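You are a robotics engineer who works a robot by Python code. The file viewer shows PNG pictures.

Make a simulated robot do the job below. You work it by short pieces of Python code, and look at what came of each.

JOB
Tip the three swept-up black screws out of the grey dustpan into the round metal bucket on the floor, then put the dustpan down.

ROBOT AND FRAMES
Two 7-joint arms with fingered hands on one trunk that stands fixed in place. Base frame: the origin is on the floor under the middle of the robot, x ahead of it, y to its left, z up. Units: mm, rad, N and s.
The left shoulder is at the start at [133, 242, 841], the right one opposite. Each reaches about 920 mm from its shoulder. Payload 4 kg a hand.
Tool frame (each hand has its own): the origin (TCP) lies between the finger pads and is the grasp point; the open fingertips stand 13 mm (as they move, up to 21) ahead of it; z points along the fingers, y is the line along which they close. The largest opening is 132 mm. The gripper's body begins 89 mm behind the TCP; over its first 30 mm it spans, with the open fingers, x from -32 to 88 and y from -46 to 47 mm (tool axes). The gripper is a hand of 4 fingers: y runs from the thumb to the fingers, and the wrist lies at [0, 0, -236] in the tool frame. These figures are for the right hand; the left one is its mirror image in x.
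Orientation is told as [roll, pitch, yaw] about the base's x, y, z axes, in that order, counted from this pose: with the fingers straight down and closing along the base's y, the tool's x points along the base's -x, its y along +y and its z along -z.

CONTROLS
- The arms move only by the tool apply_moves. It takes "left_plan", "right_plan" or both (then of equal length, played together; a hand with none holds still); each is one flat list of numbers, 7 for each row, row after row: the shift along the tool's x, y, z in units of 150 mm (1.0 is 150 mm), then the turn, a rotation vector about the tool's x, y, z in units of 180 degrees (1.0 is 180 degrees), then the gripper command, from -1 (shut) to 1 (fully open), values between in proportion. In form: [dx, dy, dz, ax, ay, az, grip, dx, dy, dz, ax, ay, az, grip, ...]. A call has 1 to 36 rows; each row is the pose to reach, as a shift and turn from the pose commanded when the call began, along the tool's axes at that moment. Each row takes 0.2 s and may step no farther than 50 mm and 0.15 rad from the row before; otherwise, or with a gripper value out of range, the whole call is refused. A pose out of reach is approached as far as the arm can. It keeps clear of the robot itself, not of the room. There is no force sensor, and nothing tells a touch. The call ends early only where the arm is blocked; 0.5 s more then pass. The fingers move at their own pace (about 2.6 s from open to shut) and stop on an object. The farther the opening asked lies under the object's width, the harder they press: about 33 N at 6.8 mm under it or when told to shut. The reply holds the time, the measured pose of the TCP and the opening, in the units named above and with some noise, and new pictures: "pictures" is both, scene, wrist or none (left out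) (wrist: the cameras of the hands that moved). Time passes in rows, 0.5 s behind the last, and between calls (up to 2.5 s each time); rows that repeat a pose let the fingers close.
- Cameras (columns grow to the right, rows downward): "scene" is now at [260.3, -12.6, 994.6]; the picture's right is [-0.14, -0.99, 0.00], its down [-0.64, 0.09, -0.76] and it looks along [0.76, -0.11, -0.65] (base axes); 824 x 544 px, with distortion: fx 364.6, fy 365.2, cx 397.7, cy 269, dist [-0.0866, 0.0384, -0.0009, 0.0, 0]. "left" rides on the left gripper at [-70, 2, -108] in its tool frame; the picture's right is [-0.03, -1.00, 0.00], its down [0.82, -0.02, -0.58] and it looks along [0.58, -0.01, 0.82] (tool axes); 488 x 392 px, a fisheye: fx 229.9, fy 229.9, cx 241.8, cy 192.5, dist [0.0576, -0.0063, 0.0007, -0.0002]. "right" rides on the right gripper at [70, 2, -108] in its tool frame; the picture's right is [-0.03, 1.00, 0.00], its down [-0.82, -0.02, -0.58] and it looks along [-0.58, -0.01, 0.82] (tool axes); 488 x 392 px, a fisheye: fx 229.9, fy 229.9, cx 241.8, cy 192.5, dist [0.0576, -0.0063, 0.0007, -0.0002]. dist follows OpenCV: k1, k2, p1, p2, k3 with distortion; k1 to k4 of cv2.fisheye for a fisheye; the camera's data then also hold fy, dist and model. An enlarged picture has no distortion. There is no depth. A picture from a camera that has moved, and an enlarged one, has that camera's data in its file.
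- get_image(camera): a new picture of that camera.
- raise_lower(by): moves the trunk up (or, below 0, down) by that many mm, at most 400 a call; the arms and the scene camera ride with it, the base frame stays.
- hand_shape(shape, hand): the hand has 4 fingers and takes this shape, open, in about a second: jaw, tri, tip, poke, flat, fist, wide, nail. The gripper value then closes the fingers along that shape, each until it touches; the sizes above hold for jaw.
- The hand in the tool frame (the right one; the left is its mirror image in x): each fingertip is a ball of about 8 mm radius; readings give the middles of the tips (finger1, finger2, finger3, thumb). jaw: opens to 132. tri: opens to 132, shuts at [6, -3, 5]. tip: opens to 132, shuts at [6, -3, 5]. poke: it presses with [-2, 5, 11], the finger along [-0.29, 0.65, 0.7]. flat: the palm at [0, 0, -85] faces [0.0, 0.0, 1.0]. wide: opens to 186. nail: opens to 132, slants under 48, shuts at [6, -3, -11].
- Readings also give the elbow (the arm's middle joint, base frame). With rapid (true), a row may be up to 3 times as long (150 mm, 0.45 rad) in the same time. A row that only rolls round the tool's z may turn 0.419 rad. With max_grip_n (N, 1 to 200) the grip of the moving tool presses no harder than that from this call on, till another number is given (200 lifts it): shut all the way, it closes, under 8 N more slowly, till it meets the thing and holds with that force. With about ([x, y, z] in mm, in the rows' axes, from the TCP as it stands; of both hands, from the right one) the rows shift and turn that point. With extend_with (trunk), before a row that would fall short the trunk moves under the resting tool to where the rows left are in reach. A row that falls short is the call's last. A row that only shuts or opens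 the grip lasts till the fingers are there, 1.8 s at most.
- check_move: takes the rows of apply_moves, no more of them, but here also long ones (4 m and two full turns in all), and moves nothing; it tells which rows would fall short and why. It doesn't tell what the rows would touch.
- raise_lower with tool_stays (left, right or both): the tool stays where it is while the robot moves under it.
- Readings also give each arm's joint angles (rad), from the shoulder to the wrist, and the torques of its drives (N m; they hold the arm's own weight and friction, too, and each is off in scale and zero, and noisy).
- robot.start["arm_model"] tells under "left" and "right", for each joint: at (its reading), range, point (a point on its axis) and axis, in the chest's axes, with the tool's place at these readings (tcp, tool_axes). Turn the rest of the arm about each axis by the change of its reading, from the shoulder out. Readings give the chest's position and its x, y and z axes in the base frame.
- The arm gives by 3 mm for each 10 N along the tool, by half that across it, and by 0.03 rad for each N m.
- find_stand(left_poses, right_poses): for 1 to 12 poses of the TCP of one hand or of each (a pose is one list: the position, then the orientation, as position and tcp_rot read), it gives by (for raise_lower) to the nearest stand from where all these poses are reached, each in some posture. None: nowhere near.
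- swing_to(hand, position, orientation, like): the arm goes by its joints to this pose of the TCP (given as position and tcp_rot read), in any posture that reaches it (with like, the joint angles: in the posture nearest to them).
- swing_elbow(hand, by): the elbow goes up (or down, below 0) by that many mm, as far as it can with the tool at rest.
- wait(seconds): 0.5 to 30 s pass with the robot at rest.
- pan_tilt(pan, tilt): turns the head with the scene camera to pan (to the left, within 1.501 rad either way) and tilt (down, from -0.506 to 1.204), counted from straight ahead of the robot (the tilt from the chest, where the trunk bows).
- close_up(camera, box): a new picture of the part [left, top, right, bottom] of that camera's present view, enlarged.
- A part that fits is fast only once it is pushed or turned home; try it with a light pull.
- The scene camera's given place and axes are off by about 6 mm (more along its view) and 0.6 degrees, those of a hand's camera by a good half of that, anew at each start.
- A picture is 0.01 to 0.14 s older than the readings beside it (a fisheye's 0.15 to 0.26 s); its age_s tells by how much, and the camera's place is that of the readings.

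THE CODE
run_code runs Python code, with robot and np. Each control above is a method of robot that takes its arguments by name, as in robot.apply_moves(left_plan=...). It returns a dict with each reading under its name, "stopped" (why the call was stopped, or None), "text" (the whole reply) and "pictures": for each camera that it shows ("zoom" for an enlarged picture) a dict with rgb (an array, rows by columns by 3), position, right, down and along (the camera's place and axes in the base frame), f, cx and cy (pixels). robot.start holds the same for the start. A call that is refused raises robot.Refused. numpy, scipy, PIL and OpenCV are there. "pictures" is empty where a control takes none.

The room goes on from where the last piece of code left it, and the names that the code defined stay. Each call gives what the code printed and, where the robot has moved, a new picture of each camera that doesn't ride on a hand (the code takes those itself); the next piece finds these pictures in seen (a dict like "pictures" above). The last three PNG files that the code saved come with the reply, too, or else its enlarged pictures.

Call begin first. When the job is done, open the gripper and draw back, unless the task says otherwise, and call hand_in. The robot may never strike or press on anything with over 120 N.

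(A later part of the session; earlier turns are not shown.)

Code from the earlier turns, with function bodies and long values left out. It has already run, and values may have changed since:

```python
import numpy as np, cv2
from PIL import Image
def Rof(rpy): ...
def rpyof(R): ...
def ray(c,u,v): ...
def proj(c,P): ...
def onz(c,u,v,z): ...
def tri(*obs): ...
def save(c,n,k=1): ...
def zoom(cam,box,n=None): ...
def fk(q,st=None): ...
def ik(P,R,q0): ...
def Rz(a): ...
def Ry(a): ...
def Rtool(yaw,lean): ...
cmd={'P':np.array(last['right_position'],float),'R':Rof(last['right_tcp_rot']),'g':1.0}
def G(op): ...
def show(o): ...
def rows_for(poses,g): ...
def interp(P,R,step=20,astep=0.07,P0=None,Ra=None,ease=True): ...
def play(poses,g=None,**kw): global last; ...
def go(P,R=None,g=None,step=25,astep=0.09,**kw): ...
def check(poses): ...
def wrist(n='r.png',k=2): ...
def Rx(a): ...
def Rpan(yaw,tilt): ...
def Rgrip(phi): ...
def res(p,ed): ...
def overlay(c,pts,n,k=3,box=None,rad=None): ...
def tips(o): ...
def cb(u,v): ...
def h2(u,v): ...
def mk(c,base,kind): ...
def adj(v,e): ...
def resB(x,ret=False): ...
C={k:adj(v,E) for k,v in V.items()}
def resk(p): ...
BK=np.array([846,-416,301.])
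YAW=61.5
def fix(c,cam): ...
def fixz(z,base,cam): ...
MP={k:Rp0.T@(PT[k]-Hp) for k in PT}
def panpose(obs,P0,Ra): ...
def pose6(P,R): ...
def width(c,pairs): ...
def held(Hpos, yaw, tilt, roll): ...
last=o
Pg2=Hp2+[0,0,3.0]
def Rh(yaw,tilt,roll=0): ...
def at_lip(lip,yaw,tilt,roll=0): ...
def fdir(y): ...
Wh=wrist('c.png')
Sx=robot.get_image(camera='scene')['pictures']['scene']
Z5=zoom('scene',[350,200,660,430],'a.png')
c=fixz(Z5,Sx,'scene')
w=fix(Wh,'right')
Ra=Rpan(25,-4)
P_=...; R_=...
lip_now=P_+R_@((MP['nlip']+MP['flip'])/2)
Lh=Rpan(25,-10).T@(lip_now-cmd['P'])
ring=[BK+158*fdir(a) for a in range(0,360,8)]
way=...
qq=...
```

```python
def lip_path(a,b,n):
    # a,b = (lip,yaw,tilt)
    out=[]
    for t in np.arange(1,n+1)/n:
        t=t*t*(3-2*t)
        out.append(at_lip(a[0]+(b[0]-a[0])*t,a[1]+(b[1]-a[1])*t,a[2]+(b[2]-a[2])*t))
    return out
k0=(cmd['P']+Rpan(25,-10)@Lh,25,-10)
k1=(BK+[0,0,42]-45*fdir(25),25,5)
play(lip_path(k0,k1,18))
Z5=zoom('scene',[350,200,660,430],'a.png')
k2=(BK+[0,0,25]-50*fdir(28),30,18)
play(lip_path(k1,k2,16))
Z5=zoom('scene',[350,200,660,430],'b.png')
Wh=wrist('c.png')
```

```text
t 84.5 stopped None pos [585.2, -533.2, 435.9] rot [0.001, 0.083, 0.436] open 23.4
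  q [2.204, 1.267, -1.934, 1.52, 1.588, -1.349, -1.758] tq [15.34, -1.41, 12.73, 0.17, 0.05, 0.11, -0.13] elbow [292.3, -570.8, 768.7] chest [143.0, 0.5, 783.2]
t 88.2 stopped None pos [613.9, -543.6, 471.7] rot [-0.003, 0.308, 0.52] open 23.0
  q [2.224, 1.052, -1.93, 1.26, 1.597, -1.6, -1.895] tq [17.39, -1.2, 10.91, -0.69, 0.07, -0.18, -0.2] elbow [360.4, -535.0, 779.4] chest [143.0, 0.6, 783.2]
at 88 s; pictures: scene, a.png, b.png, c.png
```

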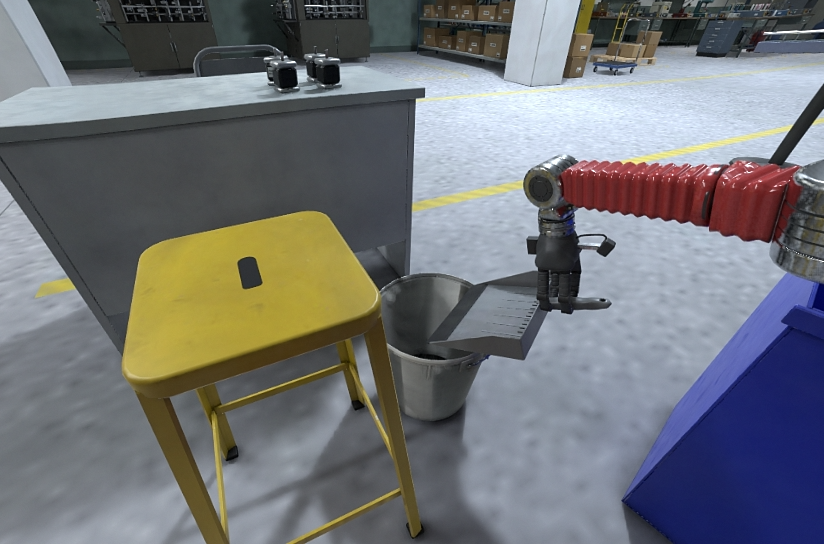

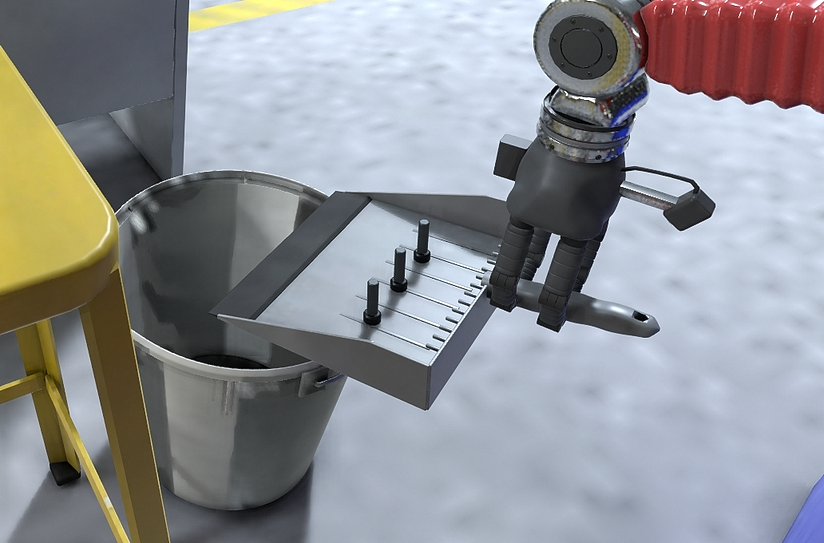

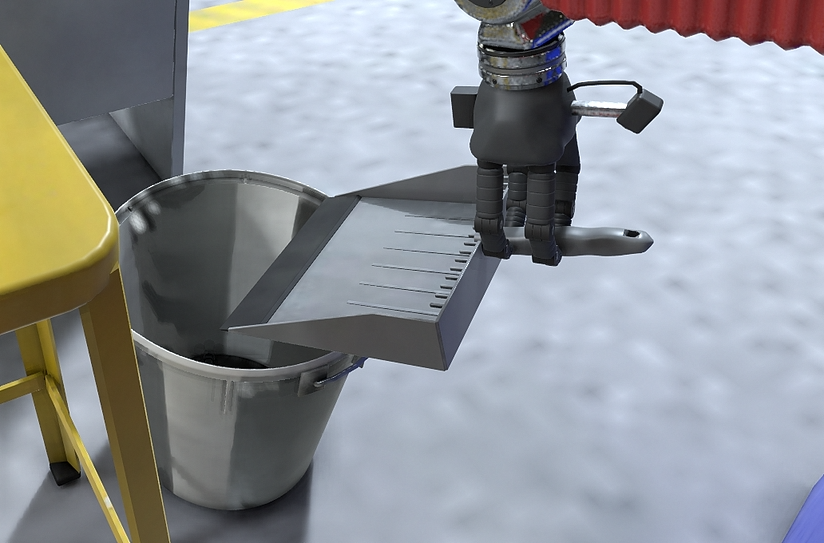

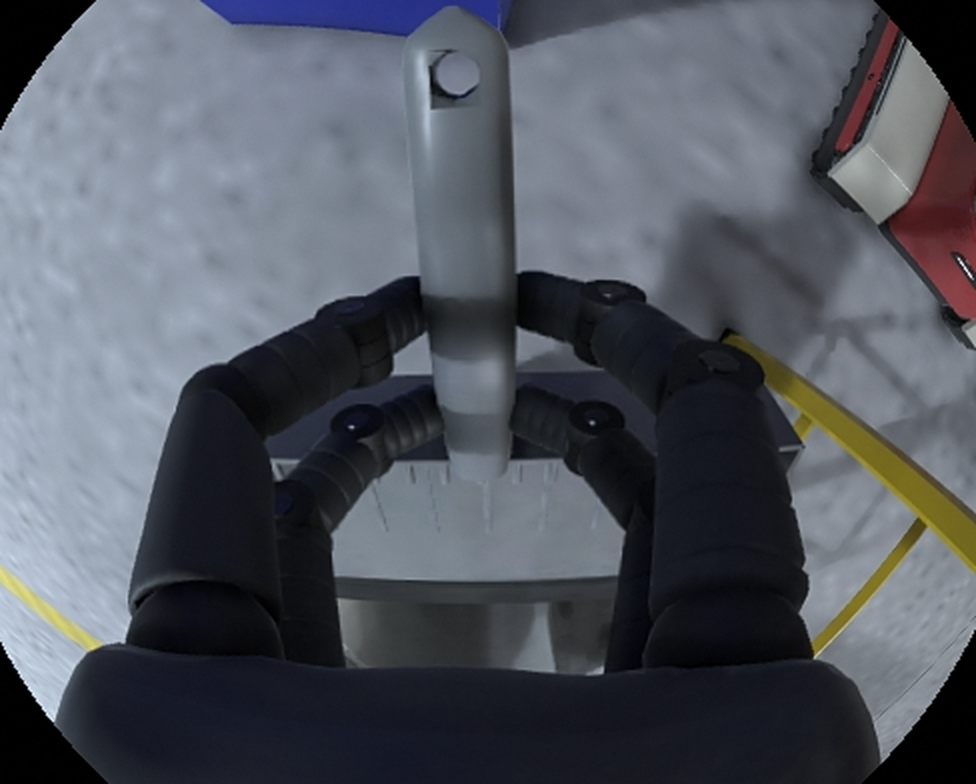

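```python
k3=(BK+[0,0,28]-55*fdir(30),35,32)
play(lip_path(k2,k3,12))
robot.wait(seconds=1)
Z5=zoom('scene',[350,180,660,410],'a.png')
k4=(BK+[0,0,170]-50*fdir(25),25,-4)
play(lip_path(k3,k4,22))
go(np.array([590,-520,750.]),Rh(25,-5),step=22,astep=0.04)
Wh=wrist('c.png')
Z6=zoom('scene',[350,250,540,440],'b.png')
```

```text
t 91.0 stopped None pos [654.1, -539.4, 521.9] rot [-0.005, 0.558, 0.606] open 22.6
  q [2.255, 0.761, -2.005, 0.897, 1.585, -1.827, -2.094] tq [21.84, -1.36, 7.82, -1.88, -0.34, -0.49, -0.1] elbow [433.9, -465.7, 789.7] chest [143.0, 0.5, 781.4]
t 96.6 stopped None pos [568.2, -540.3, 525.0] rot [0.001, -0.065, 0.438] open 22.9
  q [2.351, 1.452, -1.824, 1.681, 1.602, -1.454, -1.785] tq [11.93, -3.34, 13.76, 0.16, 0.17, 0.34, -0.18] elbow [230.7, -591.7, 782.2] chest [142.7, 0.4, 781.5]
t 100.1 stopped None pos [590.0, -521.8, 750.8] rot [-0.002, -0.083, 0.435] open 22.9
  q [2.704, 1.255, -1.67, 1.468, 1.723, -1.932, -1.766] tq [14.25, -9.15, 11.73, -0.33, -0.03, 0.26, -0.14] elbow [276.7, -568.7, 844.0] chest [142.7, 0.5, 781.6]
at 100 s; pictures: scene, a.png, c.png, b.png
```

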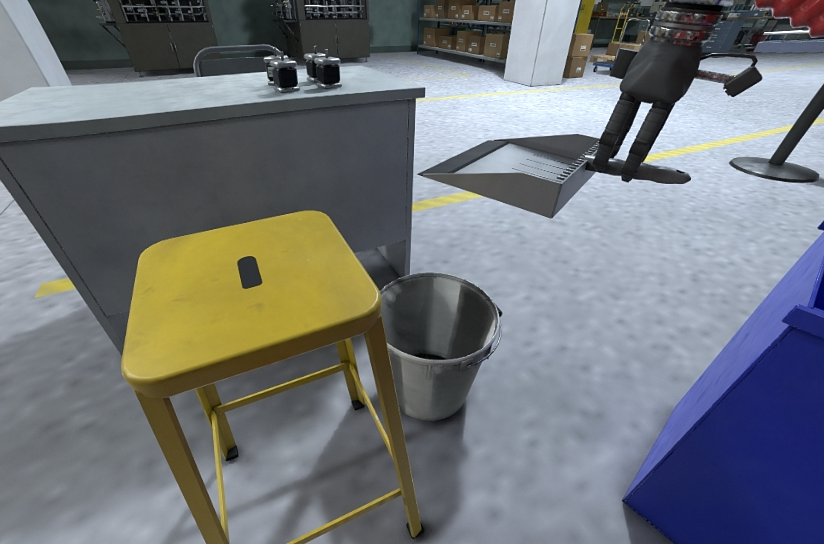

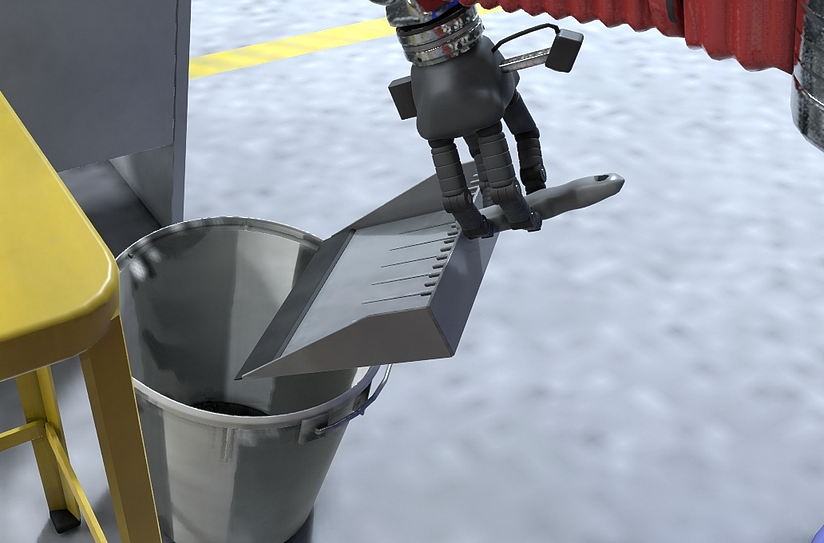

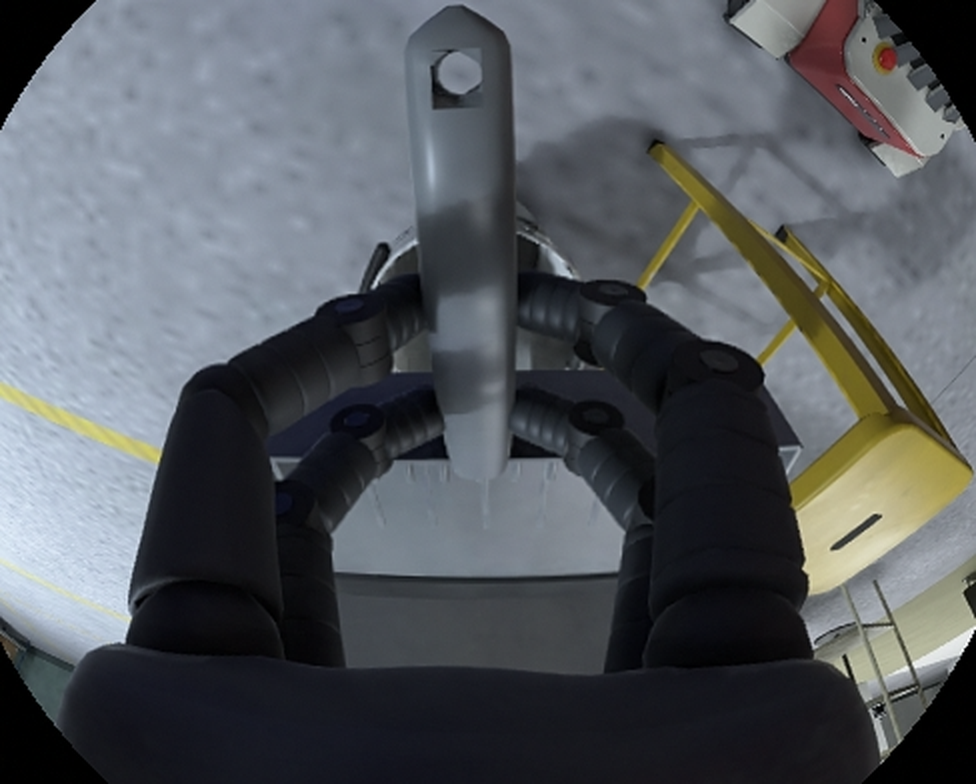

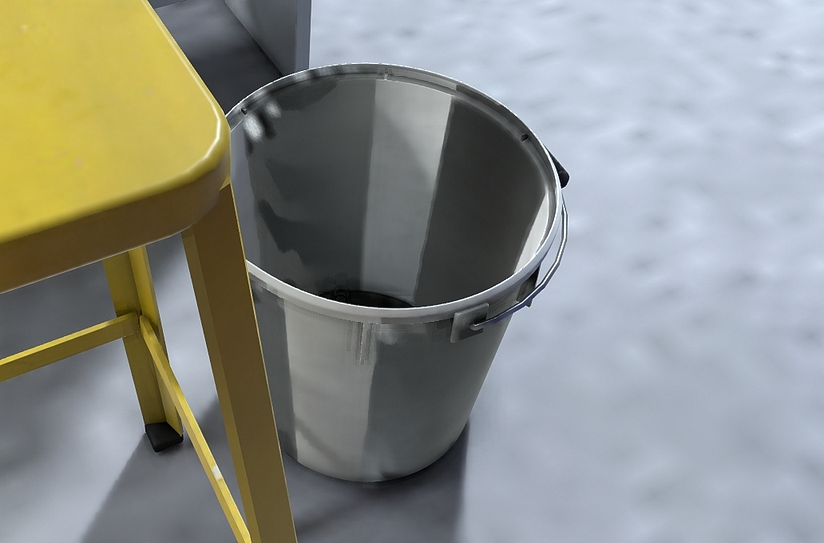

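```python
robot.pan_tilt(pan=-0.2,tilt=0.62)
go(Pg2+[0,0,50],Rh(YAW,-5),step=22,astep=0.05)
go(Pg2+[0,0,12],Rh(YAW,-5),step=8)
robot.wait(seconds=0.5)
Sx=robot.get_image(camera='scene')['pictures']['scene']
Z7=zoom('scene',[170,150,510,350],'a.png')
Wh=wrist('c.png')
```

```text
t 107.4 stopped None pos [668.9, -114.0, 749.0] rot [0.0, -0.085, 1.075] open 22.9
  q [2.594, 0.478, -1.613, 1.424, 1.946, -1.698, -1.665] tq [20.75, 0.42, 11.77, -1.57, 0.02, 0.41, -0.07] elbow [460.6, -377.1, 904.2] chest [144.2, 0.2, 779.2]
t 109.3 stopped None pos [669.2, -113.4, 711.1] rot [0.003, -0.083, 1.074] open 22.9
  q [2.532, 0.504, -1.621, 1.492, 1.897, -1.642, -1.639] tq [21.02, 0.19, 12.25, -1.03, 0.05, 0.41, -0.04] elbow [459.7, -388.7, 886.9] chest [144.4, 0.2, 779.1]
at 110 s; pictures: scene, a.png, c.png
```

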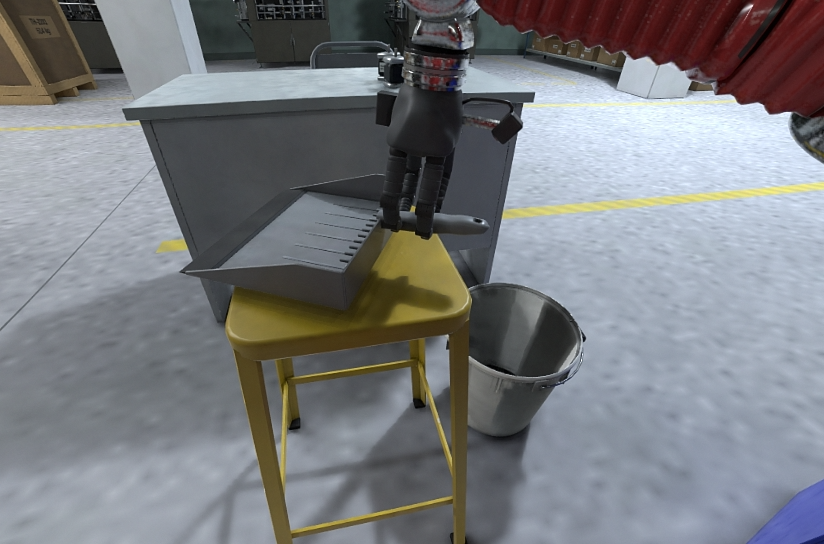

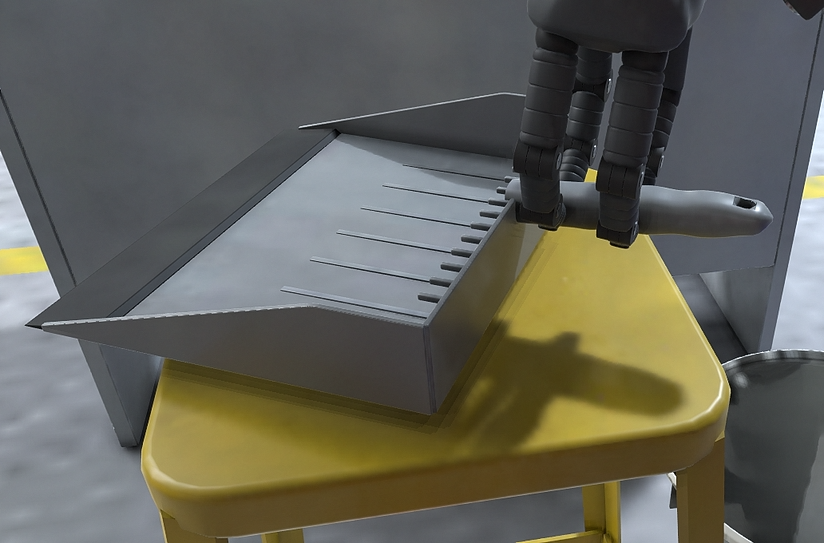

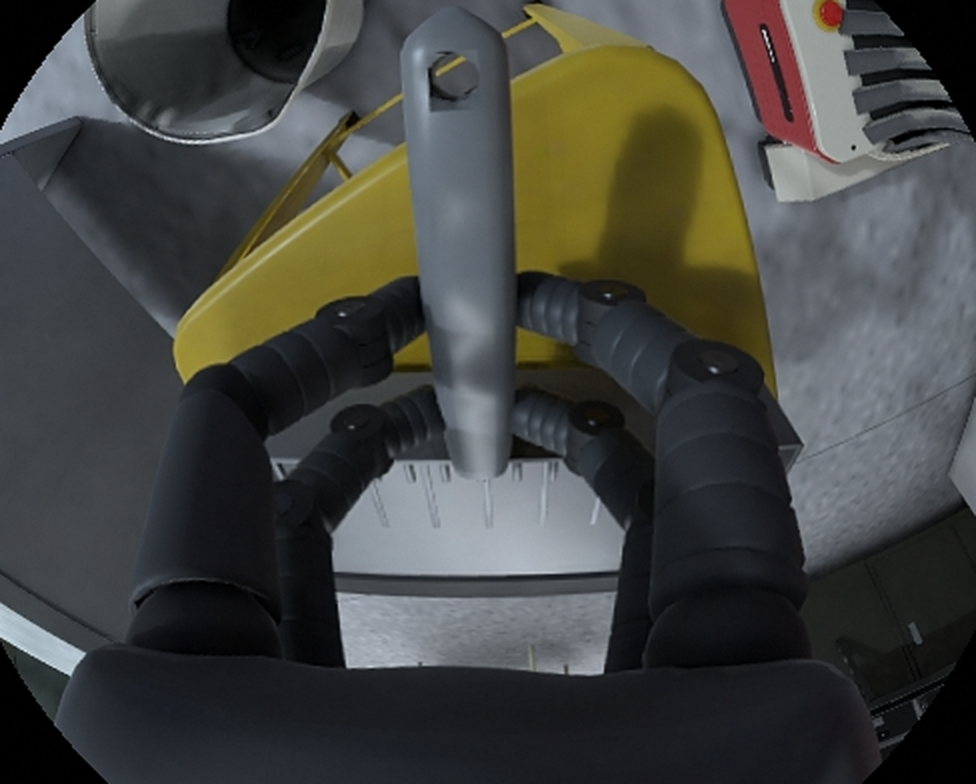

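```python
go(Pg2+[0,0,-1.5],Rh(YAW,-4.5),step=3)
play([(cmd['P'],cmd['R'])]*3,g=G(22))
play([(cmd['P'],cmd['R'])]*3,g=G(30))
play([(cmd['P'],cmd['R'])]*3,g=G(52))
go(cmd['P']+[0,0,90],Rh(YAW,-10),step=15)
Z7=zoom('scene',[170,150,510,350],'a.png')
Wh=wrist('c.png')
```

```text
t 111.4 stopped None pos [670.9, -114.5, 696.7] rot [-0.002, -0.08, 1.075] open 23.0
  q [2.505, 0.504, -1.641, 1.503, 1.88, -1.616, -1.639] tq [20.03, 0.36, 11.06, -1.29, -0.05, 0.41, -0.08] elbow [459.8, -389.7, 884.7] chest [142.2, -0.1, 784.1]
t 112.5 stopped None pos [670.4, -114.5, 699.5] rot [-0.002, -0.081, 1.075] open 23.2
  q [2.505, 0.504, -1.641, 1.503, 1.88, -1.618, -1.639] tq [18.42, -0.76, 9.41, -0.68, 0.27, 0.15, -0.12] elbow [462.7, -385.9, 886.6] chest [142.1, -0.1, 784.1]
t 114.0 stopped None pos [670.3, -113.2, 697.2] rot [-0.002, -0.08, 1.075] open 29.5
  q [2.503, 0.504, -1.641, 1.504, 1.88, -1.616, -1.637] tq [20.24, 0.11, 10.49, -1.54, 0.0, 0.05, -0.16] elbow [462.7, -385.9, 886.6] chest [142.2, -0.1, 784.0]
t 115.1 stopped None pos [670.4, -113.2, 697.3] rot [-0.002, -0.08, 1.075] open 51.8
  q [2.503, 0.504, -1.641, 1.504, 1.88, -1.616, -1.637] tq [19.7, -0.33, 10.86, -1.29, -0.02, 0.05, -0.18] elbow [462.7, -385.9, 886.6] chest [142.2, -0.1, 784.0]
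t 117.3 stopped None pos [668.4, -113.6, 787.6] rot [0.004, -0.17, 1.073] open 51.8
  q [2.62, 0.503, -1.555, 1.41, 1.967, -1.696, -1.674] tq [19.78, -1.27, 9.65, -1.17, 0.0, 0.13, -0.06] elbow [450.4, -388.3, 920.2] chest [143.4, -1.0, 778.8]
at 117 s; pictures: scene, a.png, c.png
```

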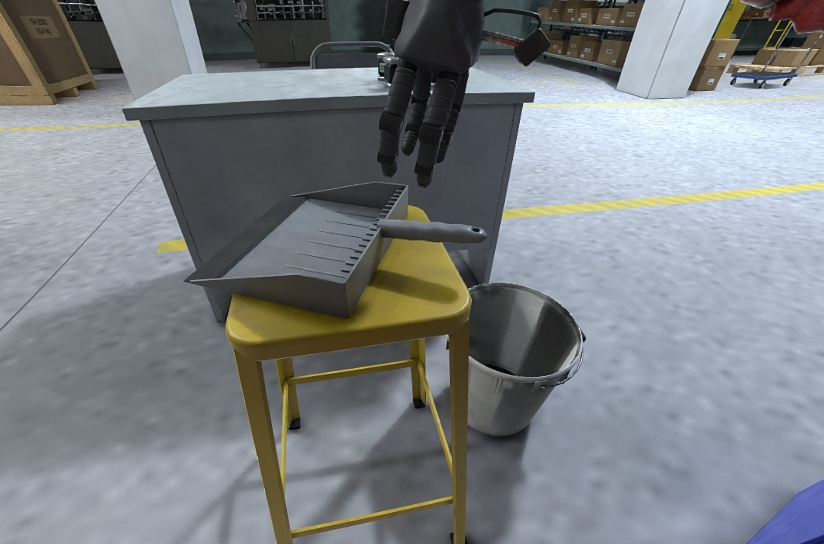

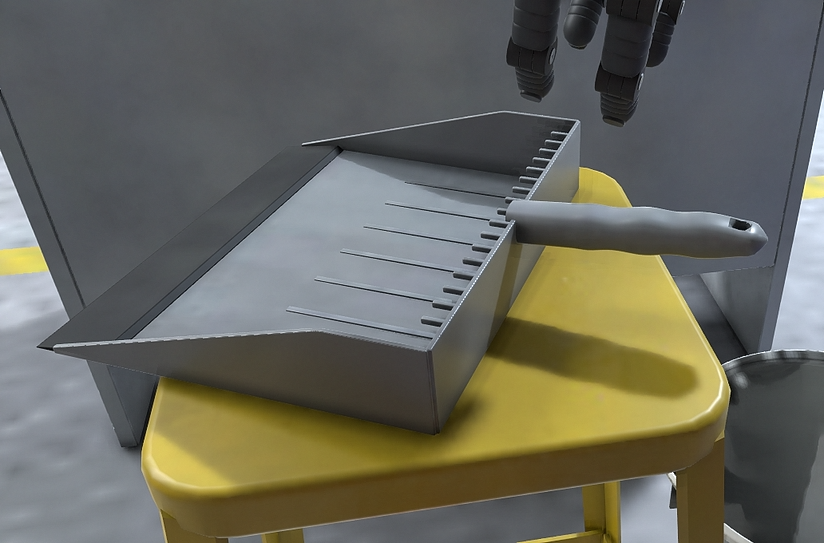

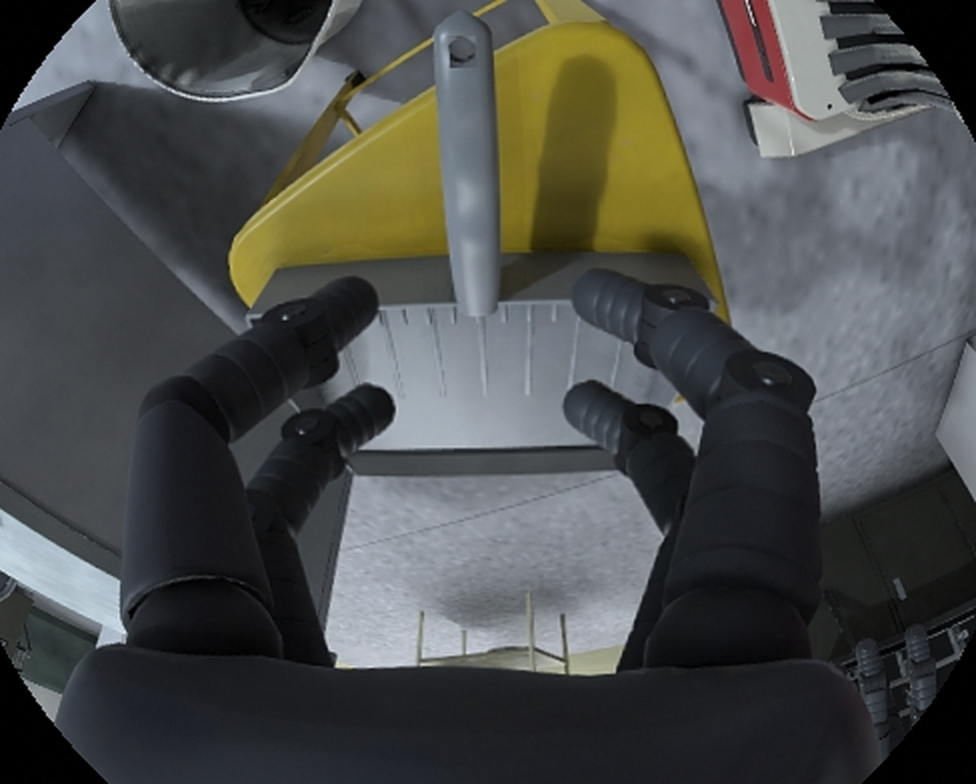

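```python
w1=(np.array([680,-420,780.]),Rh(5,-15)); w2=(np.array([860,-420,480.]),Rh(5,-10))
check([w1,w2])
go(*w1,g=1.0,step=30,astep=0.09)
go(*w2,step=25)
robot.wait(seconds=0.6)
Wk=wrist('c.png')
uv=proj(fix(Wk,'right'),np.array([846,-416,10.]))[0]; print(uv)
Zk=zoom('right',[int(uv[0]-52),int(uv[1]-52),int(uv[0]+52),int(uv[1]+52)])
im=(255*np.clip(Zk['rgb']/255.*1.5,0,1)**0.5).astype(np.uint8)
Image.fromarray(im).resize((976,976),Image.LANCZOS).save('a.png')
```

```text
right hand would fall short: row 2 (row 2: the arm is stretched; short by 8.0 mm and 0.0 rad; no clear posture reaches the last pose from here; it does with the tool turned by [0.017, -0.262, 0.0] rad about the base axes; with extend_with the robot looks for a place from which the rows are in reach)
right fingertips at the last pose, as now bent (base frame): [[840.0, -390.0, 473.0], [875.0, -387.0, 479.0], [881.0, -455.0, 479.0], [846.0, -458.0, 473.0]]
t 121.0 stopped None pos [679.7, -422.4, 782.1] rot [0.003, -0.261, 0.083] open 131.6
  q [2.714, 1.035, -1.695, 1.45, 1.731, -1.717, -1.23] tq [15.21, -7.67, 9.71, -1.34, 0.07, 0.11, -0.08] elbow [333.1, -530.8, 879.3] chest [142.1, 0.6, 781.8]
t 125.6 stopped None pos [856.2, -420.0, 484.8] rot [0.0, -0.176, 0.083] open 131.6
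  q [2.073, 0.326, -1.73, 0.12, 1.798, -1.311, -1.873] tq [23.86, 1.94, 0.76, -0.78, 0.01, 0.12, -0.11] elbow [500.6, -328.3, 746.8] chest [142.0, -0.6, 781.7]
[243.22  39.03]
Traceback (most recent call last):
  File "code34", line 9, in <module>
    Zk=zoom('right',[int(uv[0]-52),int(uv[1]-52),int(uv[0]+52),int(uv[1]+52)])
  File "code2", line 39, in zoom
    c=robot.close_up(camera=cam,box=box)['pictures']['zoom']
      ~~~~~~~~~~~~~~^^^^^^^^^^^^^^^^^^^^
Refused: -12 is not a number from 0 to 392
at 126 s; pictures: scene, c.png
```

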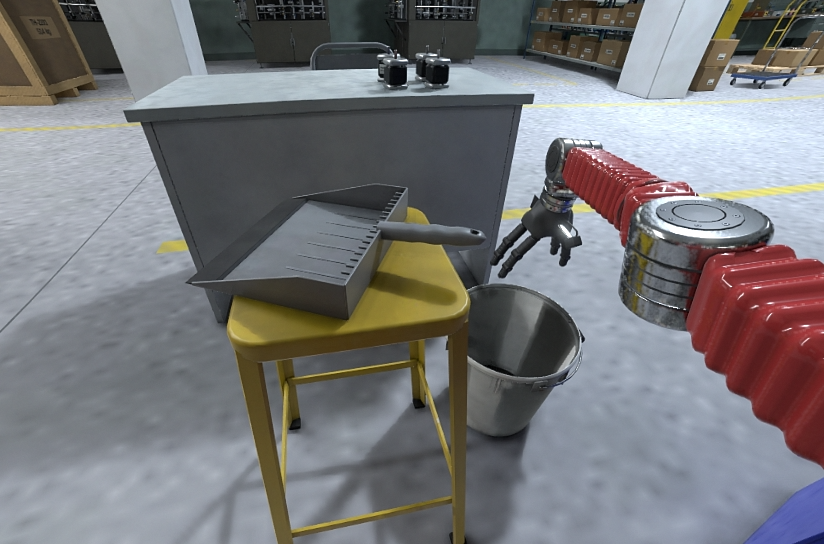

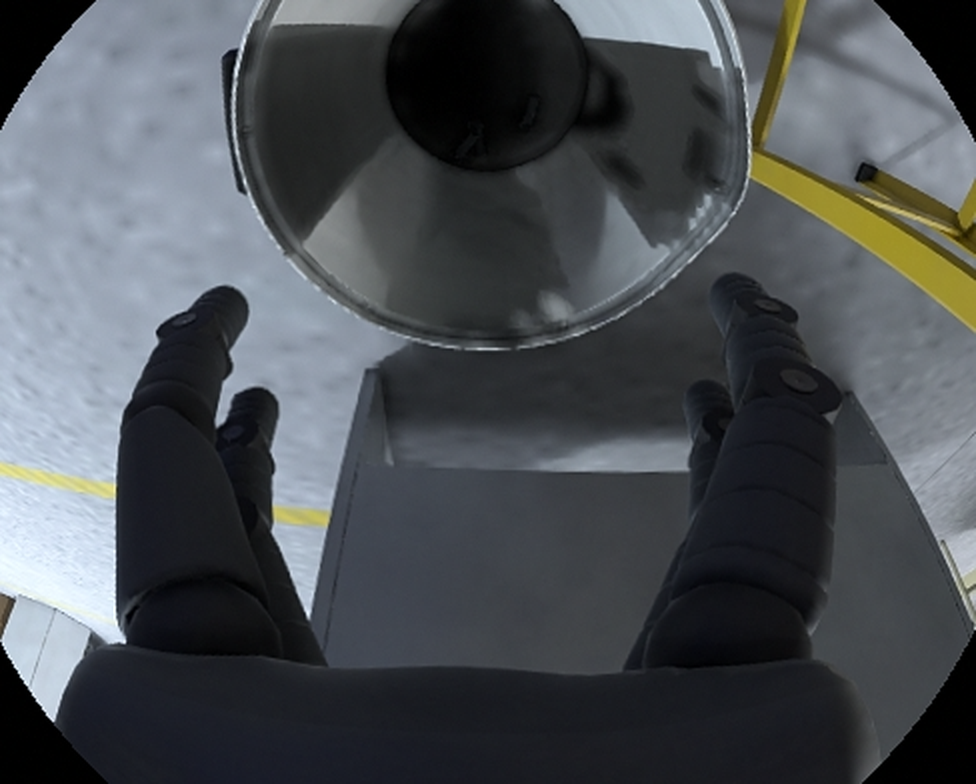

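```python
acc=np.mean([zoom('right',[205,15,290,95])['rgb'].astype(float) for _ in range(6)],0)
im=(255*np.clip(acc/60.,0,1)**0.7).astype(np.uint8)
Image.fromarray(im).resize((976,976),Image.LANCZOS).save('a.png')
```

```text
at 126 s; pictures: a.png
```

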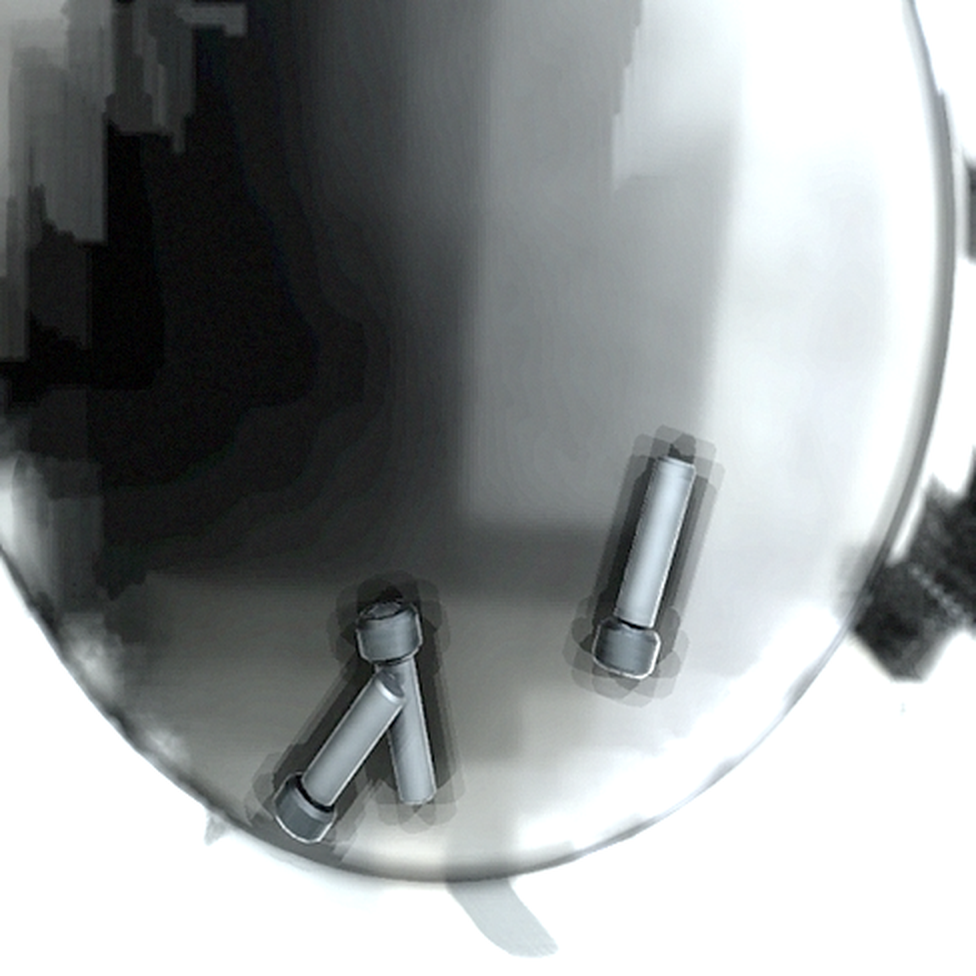

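```python
go(np.array([700,-430,620.]),Rh(5,-15),step=25)
go(np.array([600,-420,800.]),Rh(0,-15),step=25)
o=robot.wait(seconds=2); print(o['left_position'],o['right_position'],o['right_opening'])
```

```text
t 129.0 stopped None pos [694.0, -433.8, 624.9] rot [-0.001, -0.266, 0.09] open 131.6
  q [2.449, 1.143, -1.731, 1.595, 1.602, -1.431, -1.21] tq [15.91, -4.64, 11.01, -0.66, -0.01, 0.14, -0.14] elbow [329.2, -551.4, 816.5] chest [143.5, -0.0, 780.0]
t 131.9 stopped None pos [594.8, -422.6, 803.9] rot [0.0, -0.266, -0.003] open 131.6
  q [2.758, 1.196, -1.578, 1.723, 1.749, -1.861, -1.016] tq [13.05, -8.25, 9.51, -0.95, -0.04, 0.09, -0.08] elbow [289.6, -558.0, 865.0] chest [142.7, 0.9, 782.8]
[521.3, 258.7, 857.1] [594.9, -422.4, 804.2] 131.6
at 134 s; pictures: scene
```

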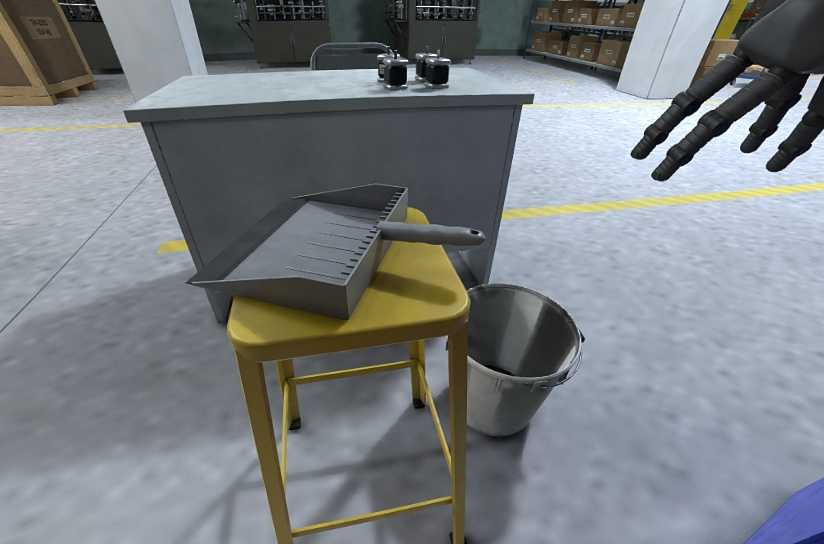

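Request:
hand_in()

```text
Handed in.
```

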